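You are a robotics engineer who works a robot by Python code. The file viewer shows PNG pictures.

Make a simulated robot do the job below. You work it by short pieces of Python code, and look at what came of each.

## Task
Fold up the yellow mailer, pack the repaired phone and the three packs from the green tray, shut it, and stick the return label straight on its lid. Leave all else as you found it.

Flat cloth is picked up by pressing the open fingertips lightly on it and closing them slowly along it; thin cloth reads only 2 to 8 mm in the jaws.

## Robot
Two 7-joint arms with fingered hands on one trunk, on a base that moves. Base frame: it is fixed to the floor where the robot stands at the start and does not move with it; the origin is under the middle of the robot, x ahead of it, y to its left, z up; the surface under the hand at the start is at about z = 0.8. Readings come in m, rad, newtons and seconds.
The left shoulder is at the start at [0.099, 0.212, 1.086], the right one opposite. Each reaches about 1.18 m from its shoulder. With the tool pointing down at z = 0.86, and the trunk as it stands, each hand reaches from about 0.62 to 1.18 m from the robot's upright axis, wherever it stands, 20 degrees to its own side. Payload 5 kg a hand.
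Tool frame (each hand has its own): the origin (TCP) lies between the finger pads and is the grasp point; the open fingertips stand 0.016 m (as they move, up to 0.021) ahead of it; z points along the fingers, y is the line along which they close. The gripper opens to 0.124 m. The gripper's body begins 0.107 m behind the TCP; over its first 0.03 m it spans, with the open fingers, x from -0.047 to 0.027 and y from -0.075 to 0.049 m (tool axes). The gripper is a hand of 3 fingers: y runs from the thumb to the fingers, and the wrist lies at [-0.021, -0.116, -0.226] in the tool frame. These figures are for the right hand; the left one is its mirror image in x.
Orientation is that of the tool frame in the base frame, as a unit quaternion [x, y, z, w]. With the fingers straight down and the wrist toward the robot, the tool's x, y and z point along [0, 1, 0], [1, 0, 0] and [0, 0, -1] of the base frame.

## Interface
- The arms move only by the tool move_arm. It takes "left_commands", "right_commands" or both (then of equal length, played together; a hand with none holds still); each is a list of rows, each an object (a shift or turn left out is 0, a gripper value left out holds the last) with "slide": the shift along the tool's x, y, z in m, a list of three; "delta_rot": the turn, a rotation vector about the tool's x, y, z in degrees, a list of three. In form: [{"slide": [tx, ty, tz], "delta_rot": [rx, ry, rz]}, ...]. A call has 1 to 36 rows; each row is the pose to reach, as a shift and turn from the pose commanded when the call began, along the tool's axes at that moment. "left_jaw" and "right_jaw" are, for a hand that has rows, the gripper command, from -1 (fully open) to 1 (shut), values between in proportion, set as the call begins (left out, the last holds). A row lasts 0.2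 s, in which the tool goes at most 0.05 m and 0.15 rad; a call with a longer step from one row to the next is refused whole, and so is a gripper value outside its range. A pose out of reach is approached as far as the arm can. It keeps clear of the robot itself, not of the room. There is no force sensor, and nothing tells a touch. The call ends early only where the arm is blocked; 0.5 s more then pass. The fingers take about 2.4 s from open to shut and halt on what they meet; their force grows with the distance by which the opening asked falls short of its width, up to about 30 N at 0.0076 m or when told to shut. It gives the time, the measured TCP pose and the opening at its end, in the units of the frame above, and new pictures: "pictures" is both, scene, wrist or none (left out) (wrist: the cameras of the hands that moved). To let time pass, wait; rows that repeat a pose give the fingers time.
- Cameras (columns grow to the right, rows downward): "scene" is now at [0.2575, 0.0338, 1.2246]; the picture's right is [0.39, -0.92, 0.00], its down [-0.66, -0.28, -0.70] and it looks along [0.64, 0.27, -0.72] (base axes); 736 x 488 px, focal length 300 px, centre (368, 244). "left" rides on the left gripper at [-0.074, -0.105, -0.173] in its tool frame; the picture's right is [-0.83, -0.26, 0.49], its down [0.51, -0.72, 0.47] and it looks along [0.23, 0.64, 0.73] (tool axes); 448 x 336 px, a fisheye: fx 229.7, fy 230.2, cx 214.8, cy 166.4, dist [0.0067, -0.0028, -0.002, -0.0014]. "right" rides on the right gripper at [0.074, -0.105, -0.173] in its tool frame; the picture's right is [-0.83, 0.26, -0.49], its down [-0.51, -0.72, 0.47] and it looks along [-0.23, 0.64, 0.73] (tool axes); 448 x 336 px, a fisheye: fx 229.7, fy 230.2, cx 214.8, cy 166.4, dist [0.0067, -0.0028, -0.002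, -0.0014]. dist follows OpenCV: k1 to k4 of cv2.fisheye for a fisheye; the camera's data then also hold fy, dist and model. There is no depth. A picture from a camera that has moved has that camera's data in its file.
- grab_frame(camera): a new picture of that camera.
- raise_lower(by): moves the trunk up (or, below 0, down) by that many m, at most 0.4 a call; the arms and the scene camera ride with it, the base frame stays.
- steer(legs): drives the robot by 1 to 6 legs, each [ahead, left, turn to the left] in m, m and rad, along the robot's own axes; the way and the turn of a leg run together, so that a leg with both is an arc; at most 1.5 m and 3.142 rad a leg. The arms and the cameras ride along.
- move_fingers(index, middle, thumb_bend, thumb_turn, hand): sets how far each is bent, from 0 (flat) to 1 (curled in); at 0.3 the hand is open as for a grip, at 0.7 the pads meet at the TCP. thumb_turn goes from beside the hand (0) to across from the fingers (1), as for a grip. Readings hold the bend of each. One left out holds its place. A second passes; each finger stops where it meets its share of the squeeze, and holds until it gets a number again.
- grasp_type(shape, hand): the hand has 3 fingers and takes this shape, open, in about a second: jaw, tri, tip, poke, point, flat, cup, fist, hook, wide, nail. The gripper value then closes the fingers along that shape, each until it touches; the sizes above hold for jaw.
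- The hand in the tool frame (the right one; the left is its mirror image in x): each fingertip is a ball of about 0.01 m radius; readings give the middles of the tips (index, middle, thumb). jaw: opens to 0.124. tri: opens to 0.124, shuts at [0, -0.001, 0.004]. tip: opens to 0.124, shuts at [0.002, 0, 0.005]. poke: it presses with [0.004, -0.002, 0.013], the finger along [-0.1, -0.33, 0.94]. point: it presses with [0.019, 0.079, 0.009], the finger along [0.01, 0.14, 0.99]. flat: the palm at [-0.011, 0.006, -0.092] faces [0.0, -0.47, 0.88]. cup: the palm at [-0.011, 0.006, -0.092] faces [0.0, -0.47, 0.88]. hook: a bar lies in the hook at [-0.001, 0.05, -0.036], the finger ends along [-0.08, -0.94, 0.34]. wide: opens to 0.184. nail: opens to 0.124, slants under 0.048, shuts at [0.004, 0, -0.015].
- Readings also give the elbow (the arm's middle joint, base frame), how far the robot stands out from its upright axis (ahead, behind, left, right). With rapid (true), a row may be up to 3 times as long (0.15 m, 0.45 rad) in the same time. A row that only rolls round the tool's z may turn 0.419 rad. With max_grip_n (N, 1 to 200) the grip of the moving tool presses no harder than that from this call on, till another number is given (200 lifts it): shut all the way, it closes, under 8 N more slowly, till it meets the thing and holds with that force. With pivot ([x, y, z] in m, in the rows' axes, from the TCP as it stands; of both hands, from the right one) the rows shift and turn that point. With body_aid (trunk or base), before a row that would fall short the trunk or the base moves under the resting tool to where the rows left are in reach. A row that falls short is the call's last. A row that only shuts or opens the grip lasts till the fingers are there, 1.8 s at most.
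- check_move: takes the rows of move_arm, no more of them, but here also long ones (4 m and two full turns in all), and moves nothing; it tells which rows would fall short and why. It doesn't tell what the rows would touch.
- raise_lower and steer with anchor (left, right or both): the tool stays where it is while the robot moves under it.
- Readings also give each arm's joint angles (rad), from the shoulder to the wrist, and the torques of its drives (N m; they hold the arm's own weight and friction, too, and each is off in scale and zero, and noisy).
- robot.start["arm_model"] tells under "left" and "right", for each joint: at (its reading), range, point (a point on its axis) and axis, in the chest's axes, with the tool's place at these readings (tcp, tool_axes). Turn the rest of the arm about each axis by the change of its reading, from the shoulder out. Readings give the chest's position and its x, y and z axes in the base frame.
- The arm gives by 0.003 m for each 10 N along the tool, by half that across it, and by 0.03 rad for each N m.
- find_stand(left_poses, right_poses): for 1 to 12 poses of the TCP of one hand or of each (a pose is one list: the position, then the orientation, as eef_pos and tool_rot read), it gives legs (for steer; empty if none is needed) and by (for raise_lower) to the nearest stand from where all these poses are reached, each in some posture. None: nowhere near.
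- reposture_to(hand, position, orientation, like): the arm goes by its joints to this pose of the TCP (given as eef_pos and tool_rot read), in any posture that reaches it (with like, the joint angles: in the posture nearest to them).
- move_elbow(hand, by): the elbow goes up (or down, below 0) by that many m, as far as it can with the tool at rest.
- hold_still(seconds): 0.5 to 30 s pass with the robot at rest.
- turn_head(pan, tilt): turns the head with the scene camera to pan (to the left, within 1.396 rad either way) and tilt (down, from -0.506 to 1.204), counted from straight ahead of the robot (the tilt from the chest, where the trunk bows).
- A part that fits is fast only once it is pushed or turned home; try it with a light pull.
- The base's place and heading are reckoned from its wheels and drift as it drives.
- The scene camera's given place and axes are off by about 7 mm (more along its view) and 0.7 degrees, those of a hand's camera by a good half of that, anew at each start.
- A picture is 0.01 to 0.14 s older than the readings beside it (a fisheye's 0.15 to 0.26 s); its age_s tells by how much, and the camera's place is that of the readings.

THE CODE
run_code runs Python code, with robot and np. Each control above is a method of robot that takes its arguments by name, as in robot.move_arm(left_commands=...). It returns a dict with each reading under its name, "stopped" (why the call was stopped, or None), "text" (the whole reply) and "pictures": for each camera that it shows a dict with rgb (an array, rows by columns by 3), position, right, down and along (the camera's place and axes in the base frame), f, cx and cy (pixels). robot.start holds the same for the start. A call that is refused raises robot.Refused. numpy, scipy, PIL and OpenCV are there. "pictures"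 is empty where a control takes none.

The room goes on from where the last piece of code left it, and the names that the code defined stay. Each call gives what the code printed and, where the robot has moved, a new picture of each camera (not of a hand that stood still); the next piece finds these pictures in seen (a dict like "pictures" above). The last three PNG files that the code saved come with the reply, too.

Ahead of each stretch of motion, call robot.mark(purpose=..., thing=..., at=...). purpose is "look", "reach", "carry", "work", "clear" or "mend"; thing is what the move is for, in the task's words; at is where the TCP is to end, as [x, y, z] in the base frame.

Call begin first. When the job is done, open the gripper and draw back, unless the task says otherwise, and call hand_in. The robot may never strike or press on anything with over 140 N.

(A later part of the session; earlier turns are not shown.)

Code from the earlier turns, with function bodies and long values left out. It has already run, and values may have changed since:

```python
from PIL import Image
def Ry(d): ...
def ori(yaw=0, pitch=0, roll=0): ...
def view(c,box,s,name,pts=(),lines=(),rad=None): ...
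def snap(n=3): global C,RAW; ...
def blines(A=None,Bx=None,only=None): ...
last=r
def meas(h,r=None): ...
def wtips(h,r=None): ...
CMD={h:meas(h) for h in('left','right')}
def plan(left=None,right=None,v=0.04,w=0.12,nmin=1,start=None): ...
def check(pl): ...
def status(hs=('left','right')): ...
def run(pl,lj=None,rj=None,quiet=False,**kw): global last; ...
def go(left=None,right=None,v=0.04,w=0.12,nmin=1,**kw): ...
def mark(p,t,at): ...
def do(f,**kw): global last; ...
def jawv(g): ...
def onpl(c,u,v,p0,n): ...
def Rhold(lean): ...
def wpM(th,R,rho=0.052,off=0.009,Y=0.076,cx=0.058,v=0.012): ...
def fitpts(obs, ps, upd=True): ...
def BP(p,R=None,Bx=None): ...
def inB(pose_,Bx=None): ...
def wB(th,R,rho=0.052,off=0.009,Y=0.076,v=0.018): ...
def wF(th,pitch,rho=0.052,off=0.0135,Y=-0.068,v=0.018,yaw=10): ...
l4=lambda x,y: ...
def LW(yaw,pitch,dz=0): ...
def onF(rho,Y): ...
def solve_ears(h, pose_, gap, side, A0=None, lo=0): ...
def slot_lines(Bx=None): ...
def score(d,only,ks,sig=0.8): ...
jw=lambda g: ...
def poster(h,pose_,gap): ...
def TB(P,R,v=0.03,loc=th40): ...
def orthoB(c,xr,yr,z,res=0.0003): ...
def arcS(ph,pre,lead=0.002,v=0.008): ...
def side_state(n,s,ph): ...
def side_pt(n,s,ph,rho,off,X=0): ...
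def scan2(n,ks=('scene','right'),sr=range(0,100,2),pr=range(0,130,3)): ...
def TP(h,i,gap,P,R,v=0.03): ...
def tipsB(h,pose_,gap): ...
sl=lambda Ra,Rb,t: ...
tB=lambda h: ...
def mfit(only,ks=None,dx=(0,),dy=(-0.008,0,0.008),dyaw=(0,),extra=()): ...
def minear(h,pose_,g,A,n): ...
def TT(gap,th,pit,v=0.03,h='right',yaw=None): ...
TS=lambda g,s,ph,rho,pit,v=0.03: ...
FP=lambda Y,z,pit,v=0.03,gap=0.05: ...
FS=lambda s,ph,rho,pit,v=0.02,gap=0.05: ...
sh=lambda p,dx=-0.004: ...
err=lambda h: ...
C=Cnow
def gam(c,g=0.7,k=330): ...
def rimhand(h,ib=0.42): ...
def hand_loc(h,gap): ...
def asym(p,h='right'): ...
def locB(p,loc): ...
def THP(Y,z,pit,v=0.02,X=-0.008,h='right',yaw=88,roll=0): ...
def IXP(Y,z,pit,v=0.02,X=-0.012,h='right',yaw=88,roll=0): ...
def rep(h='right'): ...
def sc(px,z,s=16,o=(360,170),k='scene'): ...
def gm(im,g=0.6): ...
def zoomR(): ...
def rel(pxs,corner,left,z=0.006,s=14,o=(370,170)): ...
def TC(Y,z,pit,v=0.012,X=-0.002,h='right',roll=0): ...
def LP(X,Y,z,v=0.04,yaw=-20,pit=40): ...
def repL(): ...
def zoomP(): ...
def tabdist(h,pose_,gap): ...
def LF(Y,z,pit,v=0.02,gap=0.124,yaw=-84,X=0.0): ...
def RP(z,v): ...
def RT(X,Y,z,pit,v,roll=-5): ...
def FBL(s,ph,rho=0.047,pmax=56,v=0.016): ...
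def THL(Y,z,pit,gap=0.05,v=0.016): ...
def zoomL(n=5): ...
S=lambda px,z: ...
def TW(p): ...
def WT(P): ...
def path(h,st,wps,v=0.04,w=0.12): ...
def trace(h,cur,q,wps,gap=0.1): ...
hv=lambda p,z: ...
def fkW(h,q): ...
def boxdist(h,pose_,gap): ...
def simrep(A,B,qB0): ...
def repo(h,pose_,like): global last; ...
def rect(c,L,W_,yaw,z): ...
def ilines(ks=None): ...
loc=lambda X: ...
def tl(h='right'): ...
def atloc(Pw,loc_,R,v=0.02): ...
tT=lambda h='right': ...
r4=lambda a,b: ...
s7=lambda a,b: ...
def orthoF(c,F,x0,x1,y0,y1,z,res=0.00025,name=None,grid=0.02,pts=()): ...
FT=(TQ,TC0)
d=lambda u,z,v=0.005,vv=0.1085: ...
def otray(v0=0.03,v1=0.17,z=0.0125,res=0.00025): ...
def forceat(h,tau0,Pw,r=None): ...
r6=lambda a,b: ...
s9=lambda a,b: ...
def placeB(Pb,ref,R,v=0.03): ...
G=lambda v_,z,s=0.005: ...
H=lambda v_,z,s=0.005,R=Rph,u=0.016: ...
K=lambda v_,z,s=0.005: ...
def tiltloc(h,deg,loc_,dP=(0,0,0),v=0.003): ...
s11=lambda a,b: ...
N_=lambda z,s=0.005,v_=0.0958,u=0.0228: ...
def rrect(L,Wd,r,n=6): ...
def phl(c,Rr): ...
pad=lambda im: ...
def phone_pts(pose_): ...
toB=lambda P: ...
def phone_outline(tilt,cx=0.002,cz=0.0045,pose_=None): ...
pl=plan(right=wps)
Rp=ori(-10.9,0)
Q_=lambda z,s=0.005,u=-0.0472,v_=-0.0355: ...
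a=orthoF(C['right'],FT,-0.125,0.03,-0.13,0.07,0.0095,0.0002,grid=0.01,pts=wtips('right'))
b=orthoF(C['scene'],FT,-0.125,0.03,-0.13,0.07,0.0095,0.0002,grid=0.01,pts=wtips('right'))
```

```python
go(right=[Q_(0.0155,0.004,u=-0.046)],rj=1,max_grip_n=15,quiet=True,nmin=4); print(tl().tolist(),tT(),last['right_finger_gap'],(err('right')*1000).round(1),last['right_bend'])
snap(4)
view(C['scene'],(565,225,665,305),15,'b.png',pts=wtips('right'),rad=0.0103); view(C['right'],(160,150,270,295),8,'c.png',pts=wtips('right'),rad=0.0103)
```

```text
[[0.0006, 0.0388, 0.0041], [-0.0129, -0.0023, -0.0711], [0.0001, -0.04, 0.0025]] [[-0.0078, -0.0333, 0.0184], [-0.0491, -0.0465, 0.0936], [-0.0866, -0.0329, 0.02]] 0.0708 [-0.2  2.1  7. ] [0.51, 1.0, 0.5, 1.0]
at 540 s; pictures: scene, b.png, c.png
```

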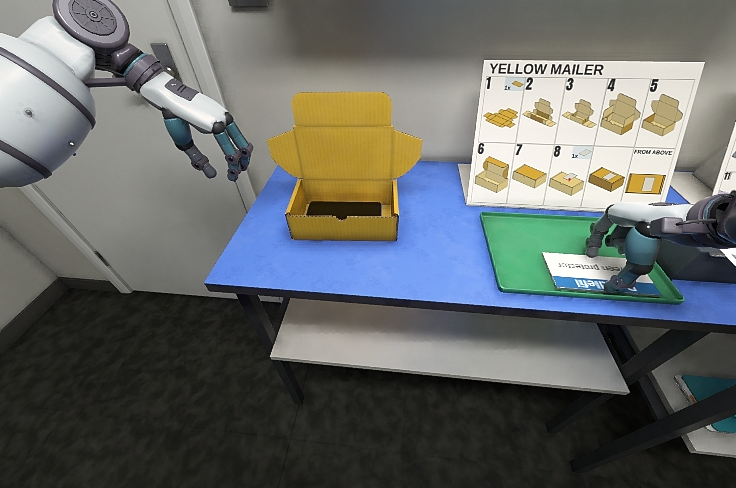

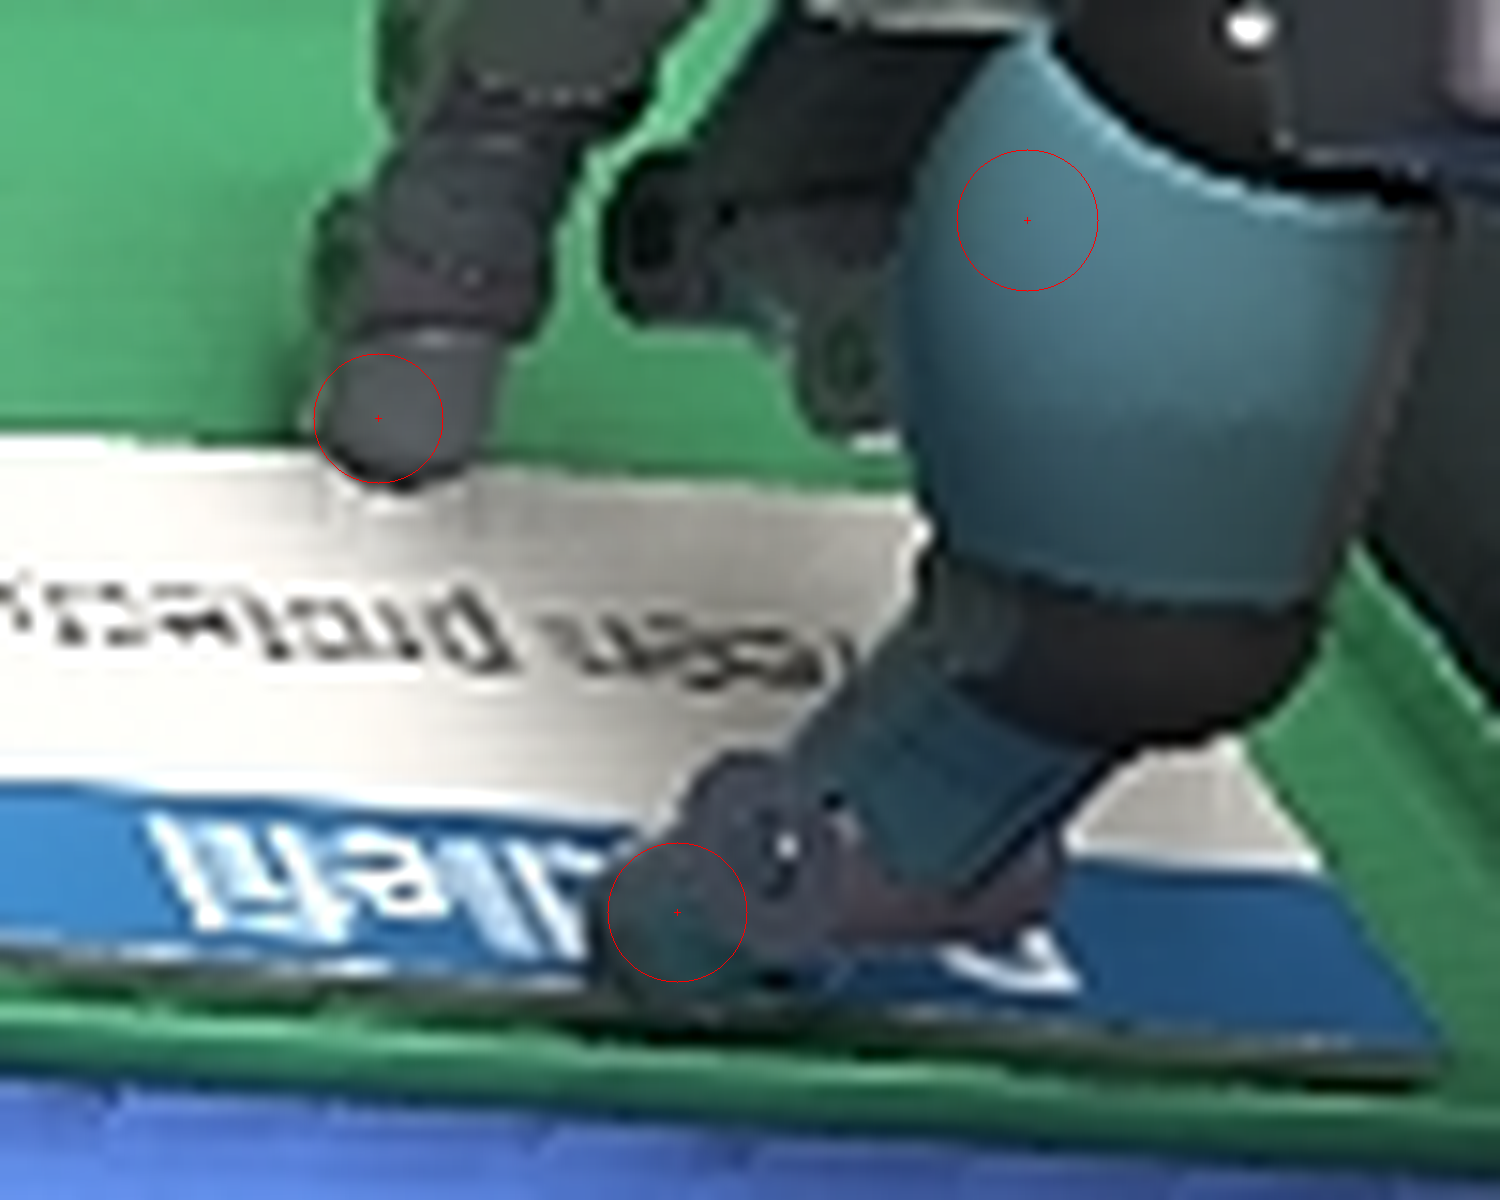

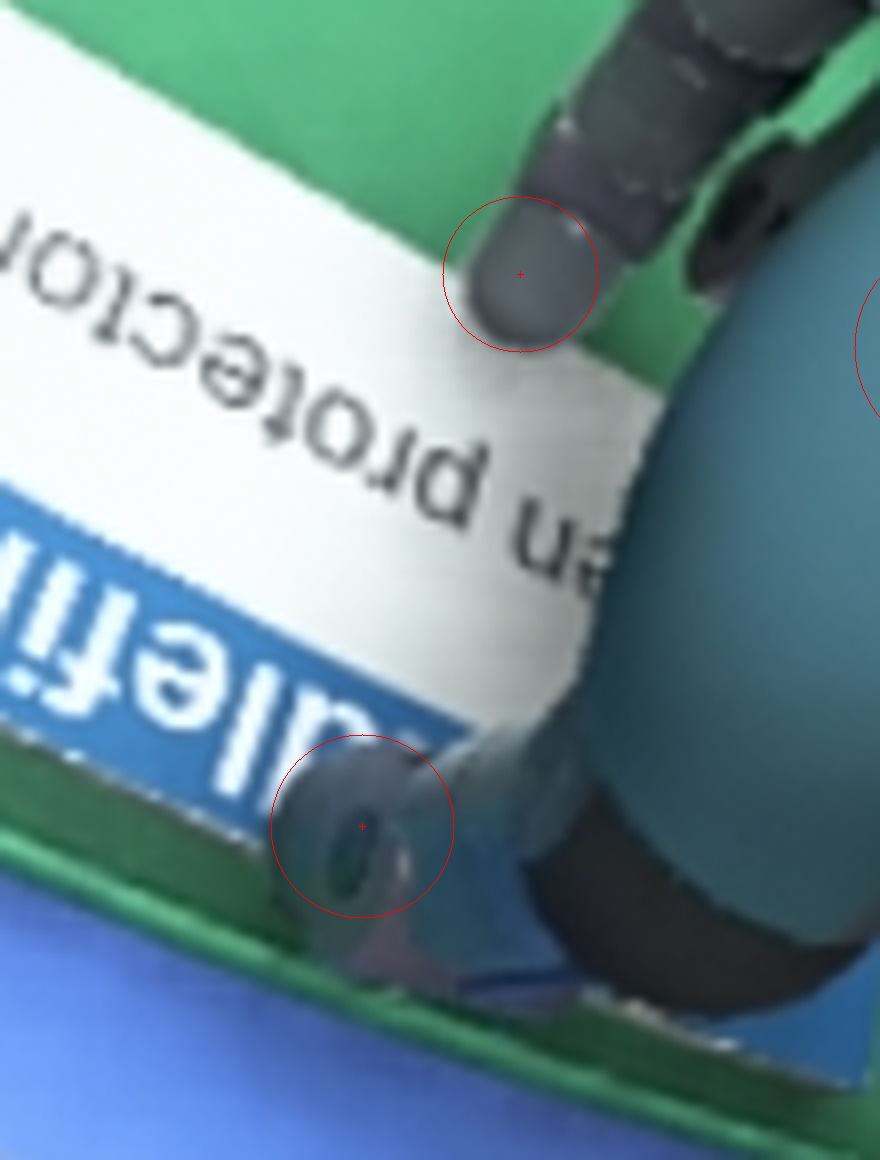

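```python
mark('carry','screen protector pack',BP([-0.01,0,0.066])[0])
go(right=[Q_(0.026,0.003,u=-0.046),Q_(0.035,0.004,u=-0.046)],quiet=True); print(tl().tolist(),tT(),last['right_finger_gap'],(err('right')*1000).round(1),last['right_bend'])
snap(4)
view(C['scene'],(530,215,690,315),10,'b.png',pts=wtips('right')); view(C['right'],(105,130,285,300),6,'c.png',pts=wtips('right'))
```

```text
[[0.0006, 0.0388, 0.0041], [-0.0129, -0.0023, -0.0711], [0.001, -0.0396, 0.003]] [[-0.0071, -0.0358, 0.0308], [-0.0484, -0.0491, 0.106], [-0.0855, -0.0345, 0.0319]] 0.0708 [-0.  -0.5 -0.1] [0.51, 1.0, 0.5, 1.0]
at 542 s; pictures: scene, right, b.png, c.png
```

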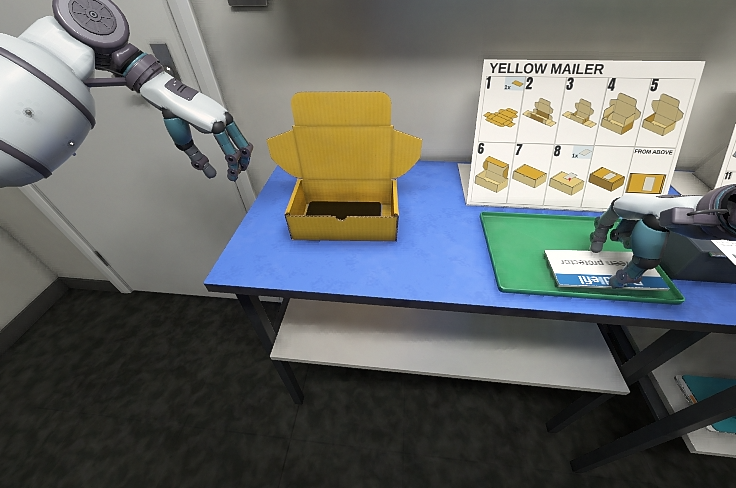

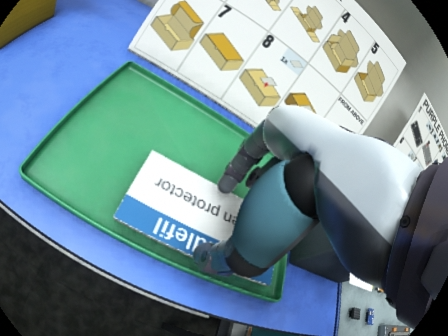

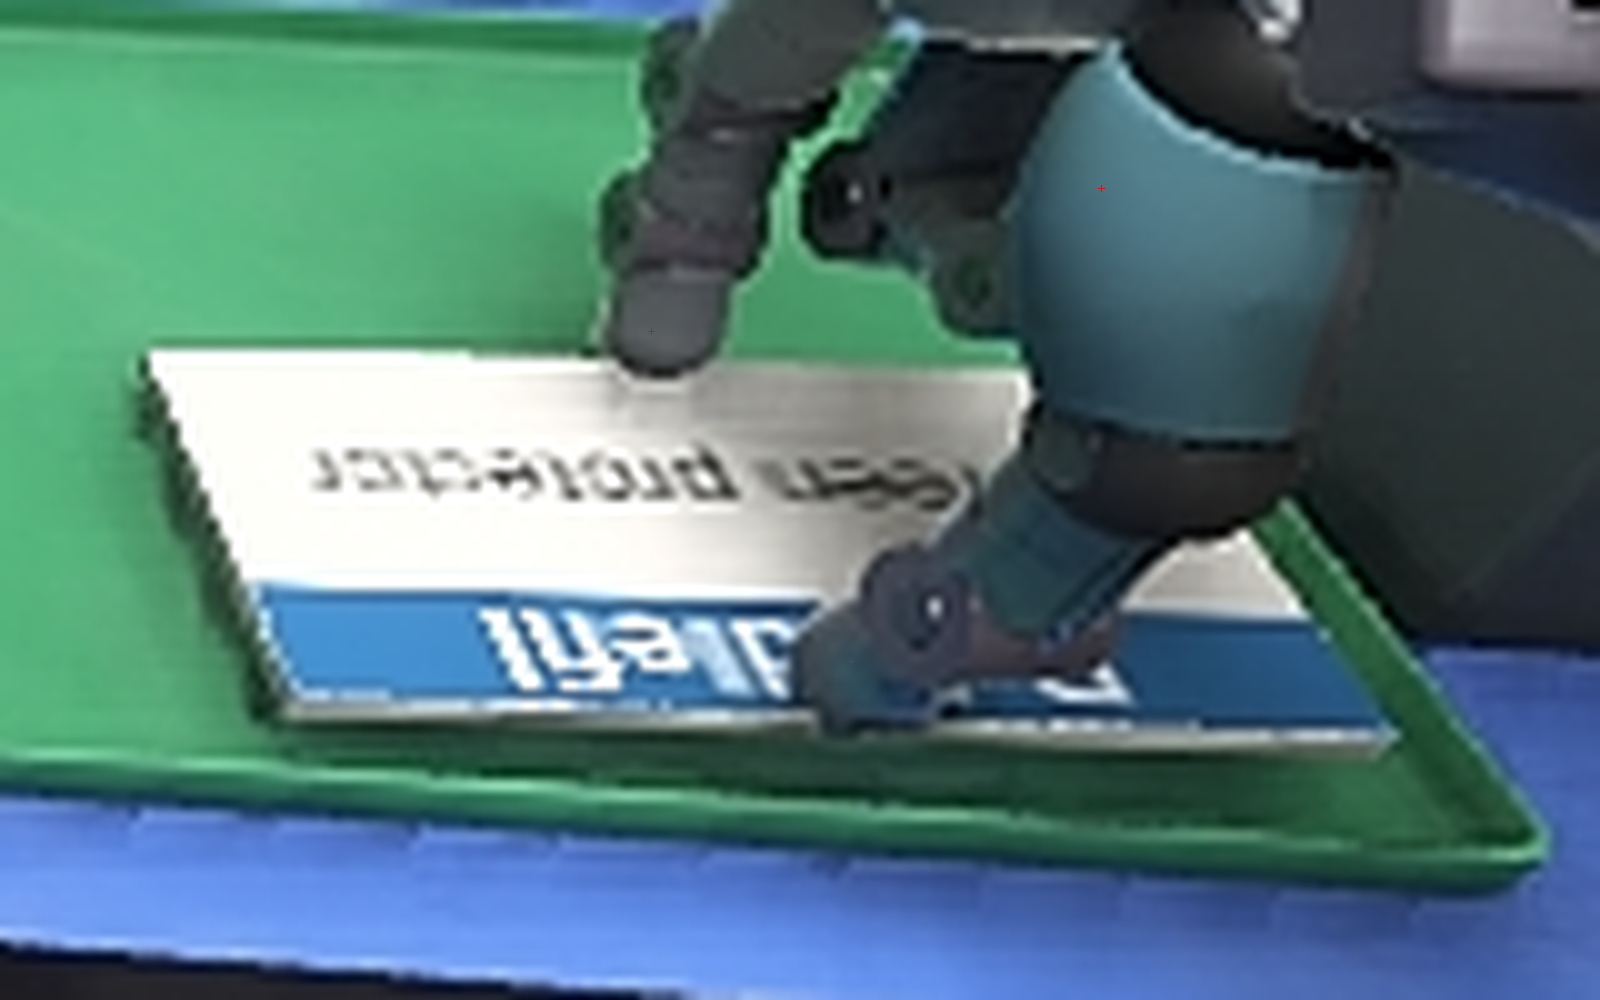

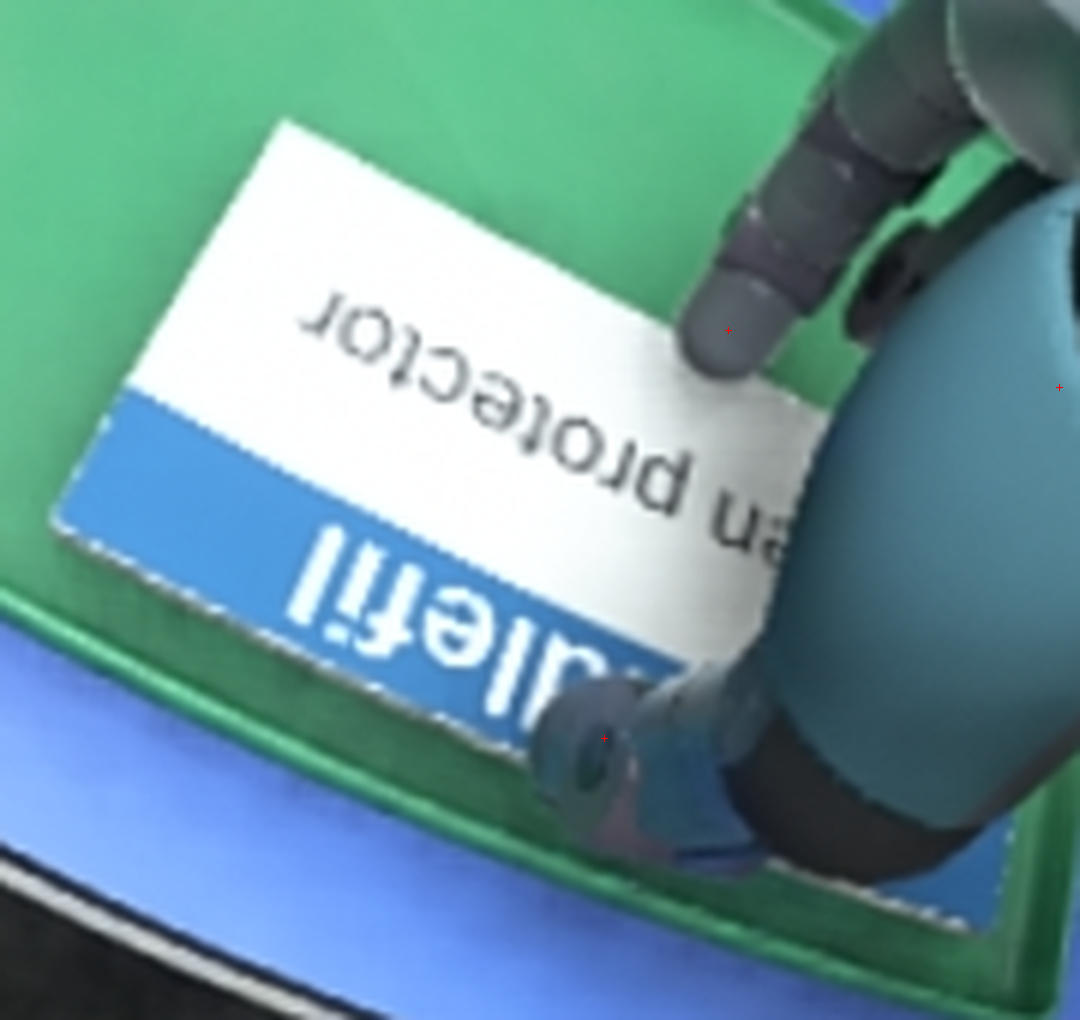

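```python
cS=C['scene']; P,R=meas('right'); s10=lambda a,b:(530+a/10,215+b/10)
for nm,uv,x in (('ix DIP',(628,220),0.0006+0.011),('ix PIP',(668,78),0.0006+0.012),('th IP',(915,612),0.001+0.013),('md PIP',(848,200),-0.001),('md DIP',(978,280),-0.001),('th tip',(845,675),0.001),('ix tip',(668,325),0.0006)):
    X=onpl(cS,*s10(*uv),P+R@[x,0,0],R[:,0]); print(nm,loc(X))
def plate(L,Wd,c,tilt,pose_=None):
    Pq,Rq=pose_ or (P,R); V=np.array([[a*L/2,b*Wd/2,0] for a,b in((1,1),(-1,1),(-1,-1),(1,-1))])
    V=(V@Ry(-tilt).T+c)@Rq.T+Pq; return [(V[i],V[(i+1)%4]) for i in range(4)]
L=plate(0.1675,0.084,np.array([0.0005,-0.0008,0.0135]),2.5)
view(C['scene'],(530,215,690,315),10,'b.png',lines=L); view(C['right'],(105,130,285,300),6,'c.png',lines=L)
```

```text
ix DIP [ 0.0116  0.0461 -0.0161]
ix PIP [ 0.0126  0.057  -0.0409]
th IP [ 0.014  -0.0547 -0.0266]
md PIP [-0.001   0.0228 -0.044 ]
md DIP [-0.001  -0.008  -0.0552]
th tip [ 0.001  -0.0407  0.0056]
ix tip [0.0006 0.0363 0.0001]
at 542 s; pictures: b.png, c.png
```

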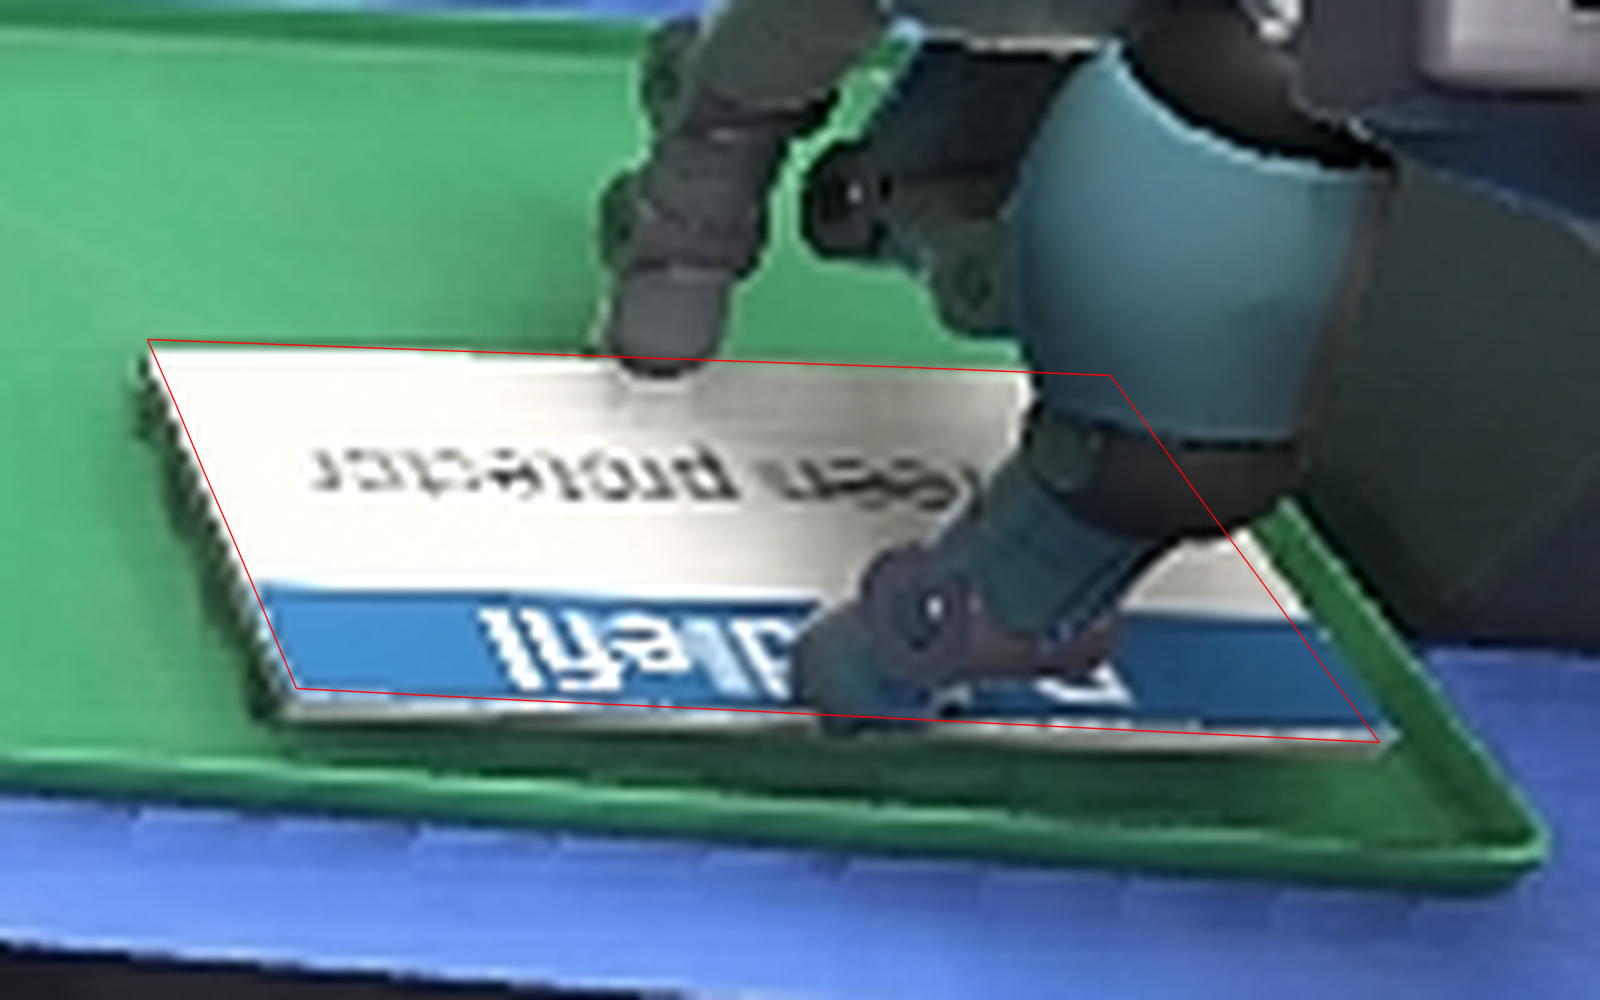

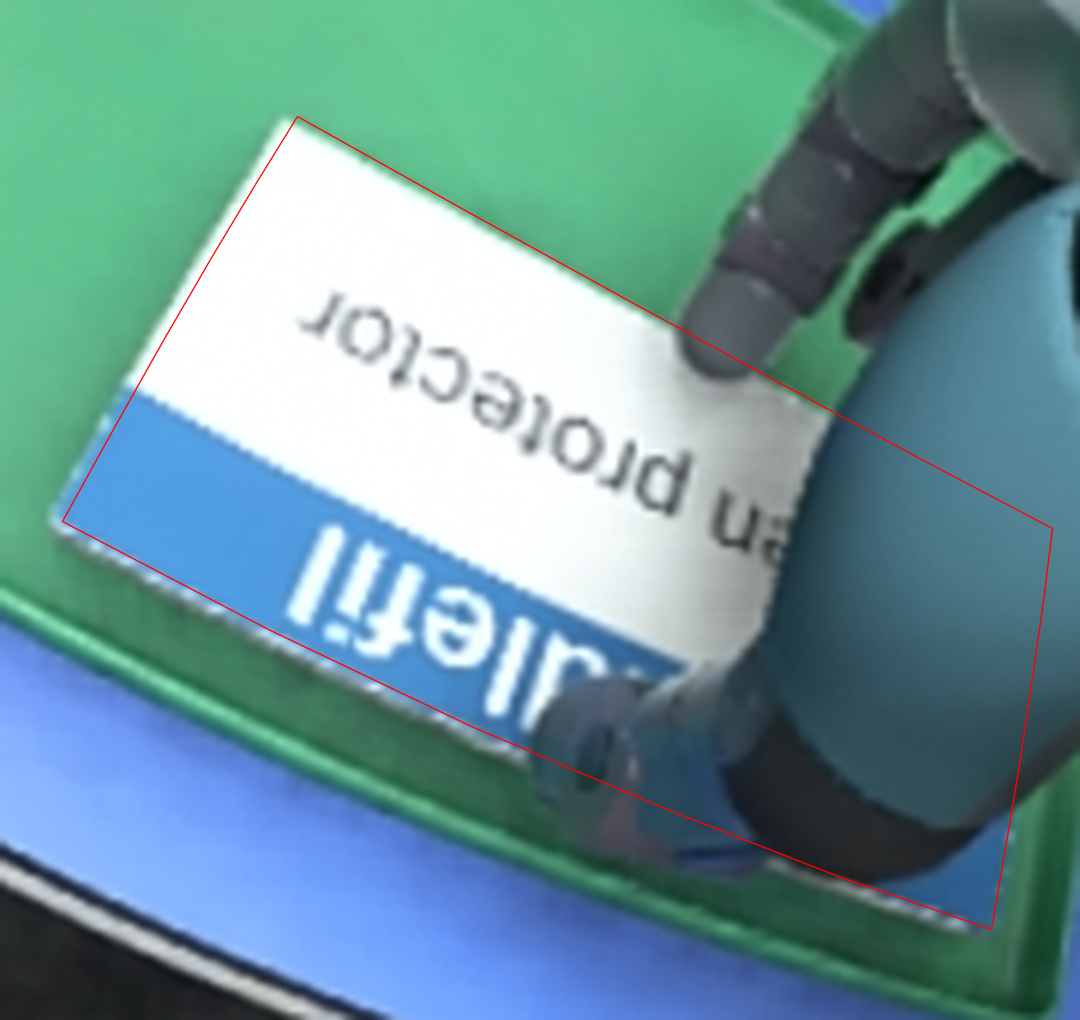

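```python
P0,R0=CMD['right']
wps=[(TW([-0.044,-0.02,0.062]),ori(-10.6,0,2),0.018),(TW([-0.03,0.08,0.105]),ori(-9.5,2,4),0.036),
     (*BP([-0.038,-0.16,0.122],ori(0,4,4)),0.042),(*BP([-0.022,-0.04,0.118],ori(0,5,4)),0.032),(*BP([-0.012,-0.001,0.104],ori(0,5,4)),0.016)]
pl=plan(right=wps); check(pl); print(len(pl['right']),[boxdist('right',p,0.075) for p in pl['right'][-6:]])
run(pl,quiet=True); do('hold_still',seconds=0.5); print(tB('right').tolist(),tl().tolist(),(err('right')*1000).round(1))
snap(3); P,R=meas('right')
L=plate(0.1675,0.084,np.array([0.001,-0.001,0.0135]),4)
view(C['scene'],(250,130,440,260),8,'a.png',lines=L+blines(only=['F']))
view(C['left'],(120,30,300,200),6,'b.png',lines=L)
view(C['right'],(60,80,340,320),5,'c.png',lines=L)
```

```text
every row is in reach
right fingertips at the last pose, as now bent (base frame): [[0.7, 0.551, 0.904], [0.659, 0.519, 0.974], [0.625, 0.528, 0.898]]
17 [(0.023, 'wR-md2'), (0.019, 'wR-md2'), (0.015, 'lid-md2'), (0.011, 'lid-md2'), (0.007, 'lid-md2'), (0.003, 'lid-md2')]
[[0.0263, 0.0004, 0.1032], [-0.0209, -0.0181, 0.1736], [-0.0519, 0.0008, 0.0977]] [[0.0006, 0.0388, 0.0041], [-0.0129, -0.0023, -0.0711], [0.001, -0.0396, 0.003]] [-0.7  0.7 -0. ]
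at 546 s; pictures: scene, right, a.png, b.png, c.png
```

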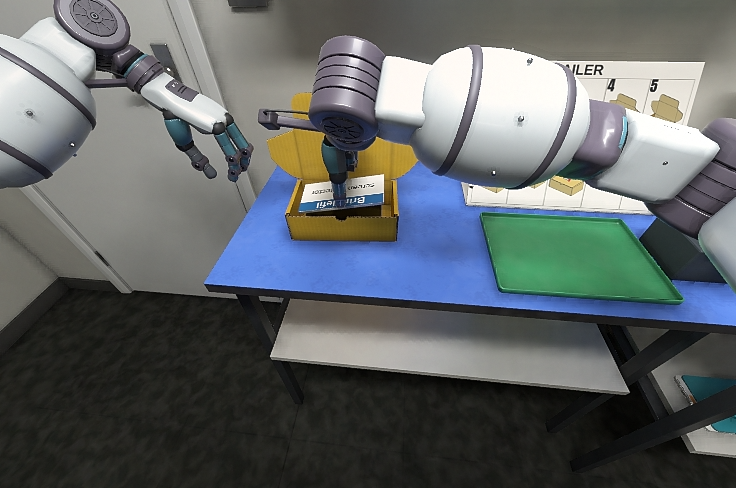

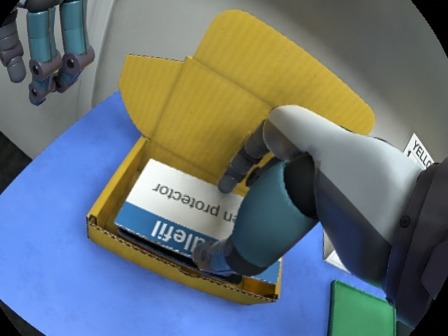

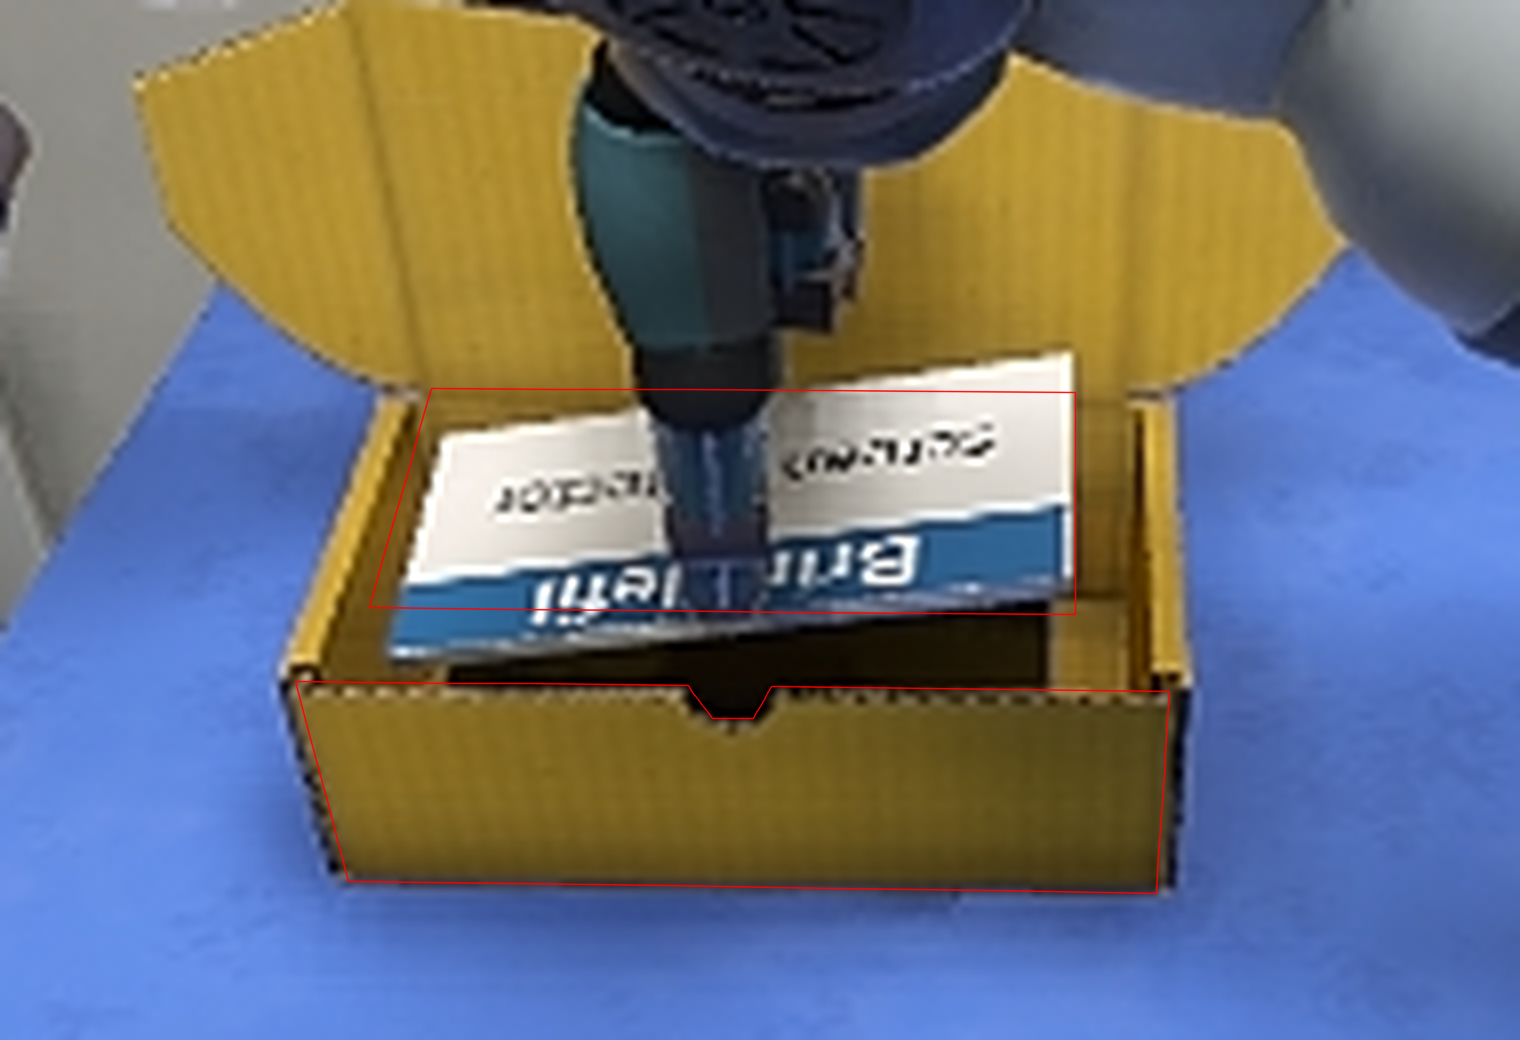

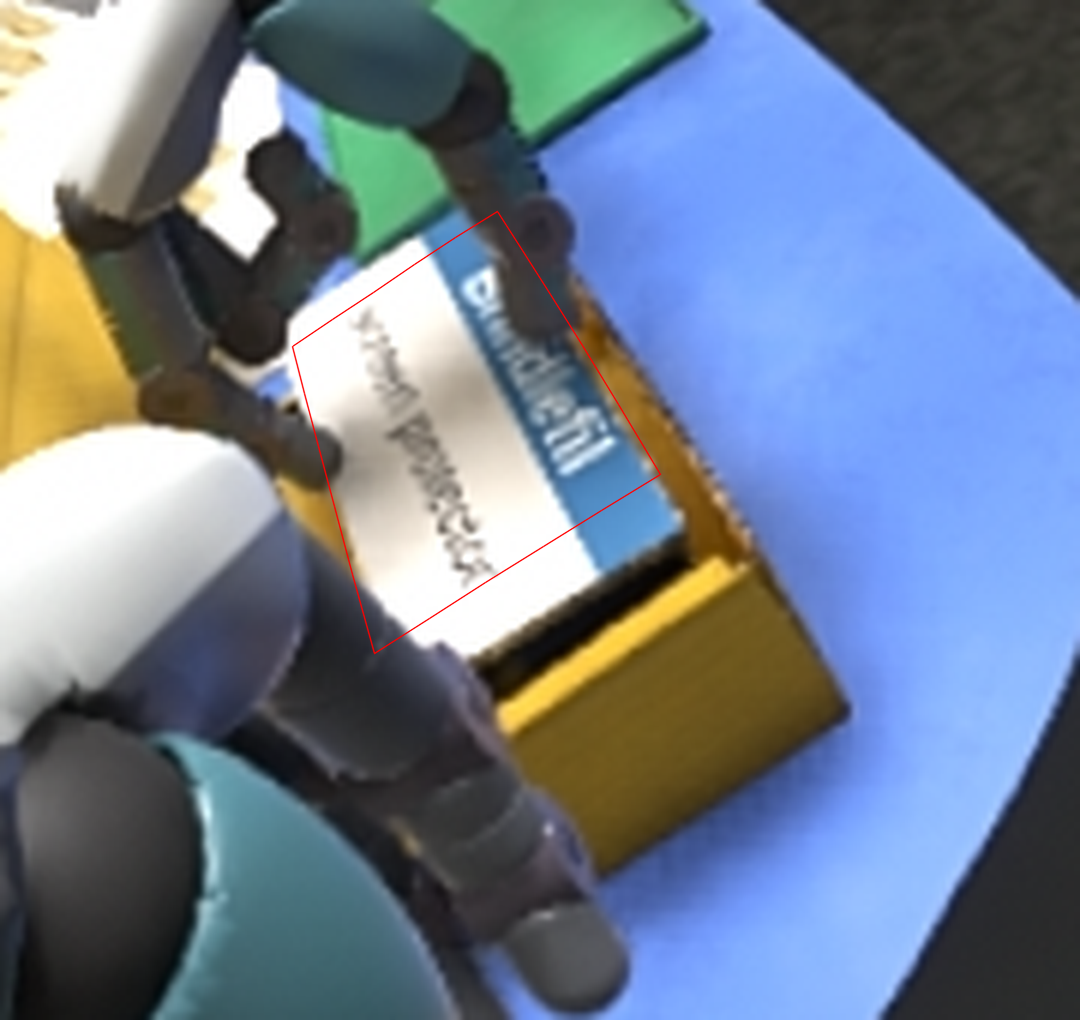

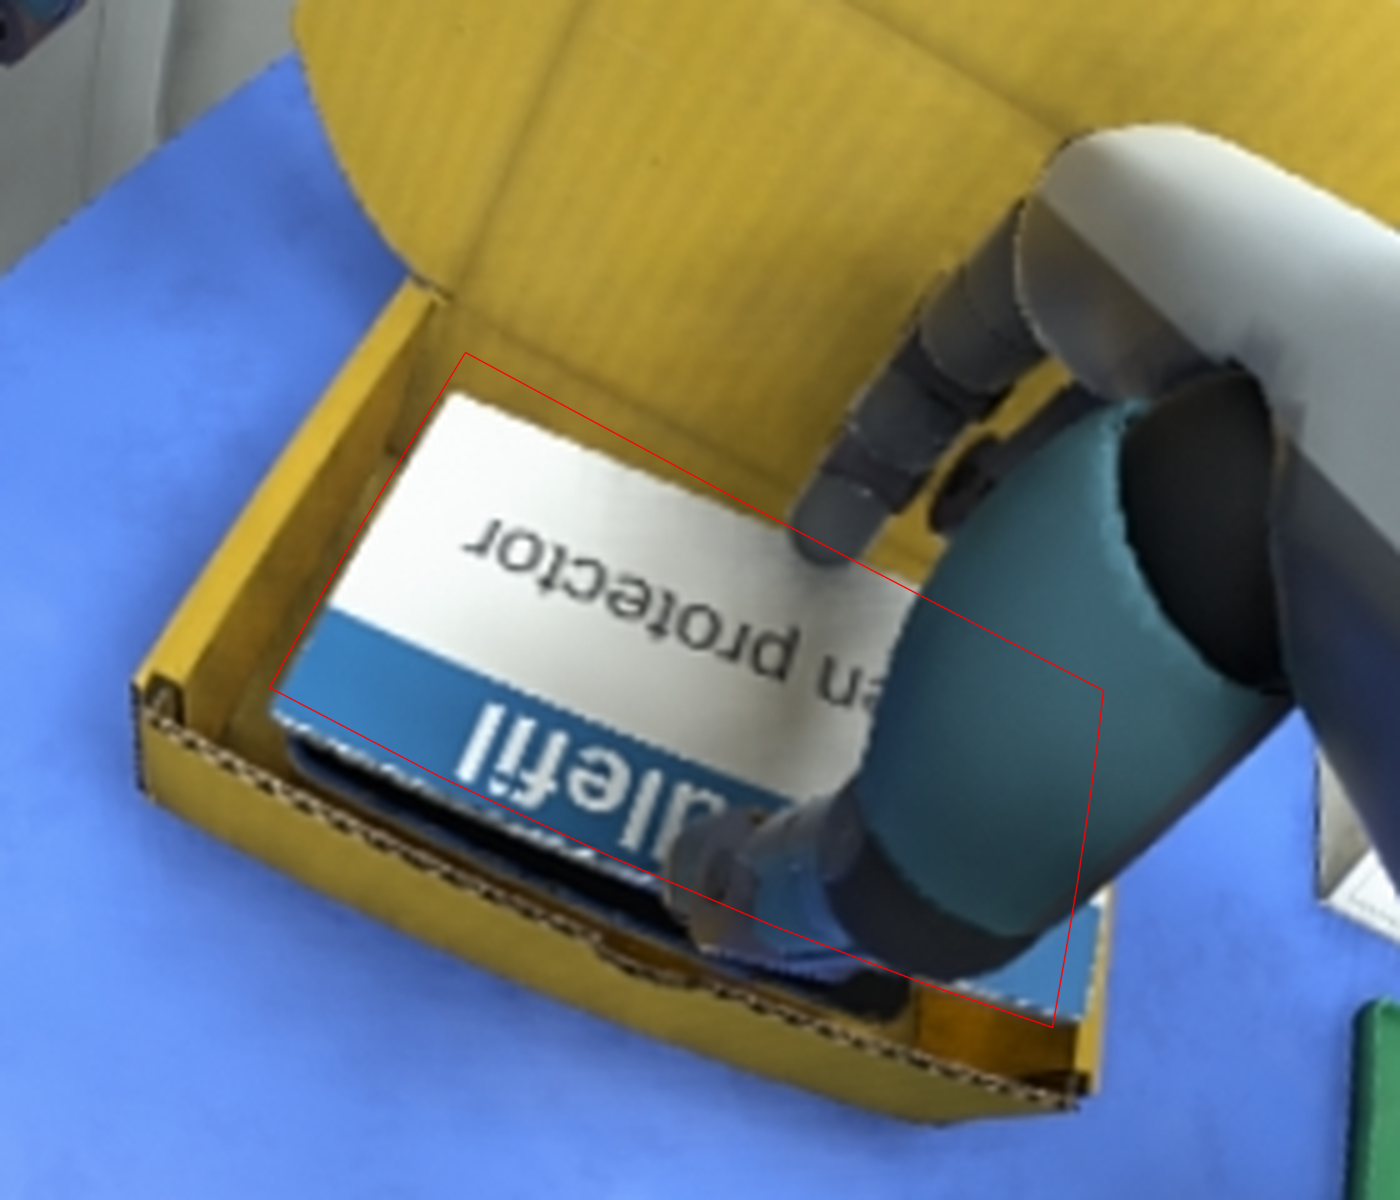

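```python
wps=[(*BP([-0.0095,-0.002,0.085],ori(0,5,10)),0.012),(*BP([-0.0078,-0.002,0.072],ori(0,5,13)),0.009),(*BP([-0.0075,-0.002,0.066],ori(0,5,13)),0.005)]
go(right=wps,w=0.08,quiet=True); print(tB('right').tolist(),(err('right')*1000).round(1))
snap(2)
view(C['scene'],(250,130,440,260),8,'a.png',lines=blines(only=['F']))
view(C['left'],(120,30,300,200),6,'b.png')
view(C['right'],(60,80,340,320),5,'c.png')
```

```text
[[0.0314, -0.001, 0.0657], [-0.0157, -0.0311, 0.1321], [-0.0469, -0.001, 0.0601]] [-0.2 -0.6  0.2]
at 547 s; pictures: scene, right, a.png, b.png, c.png
```

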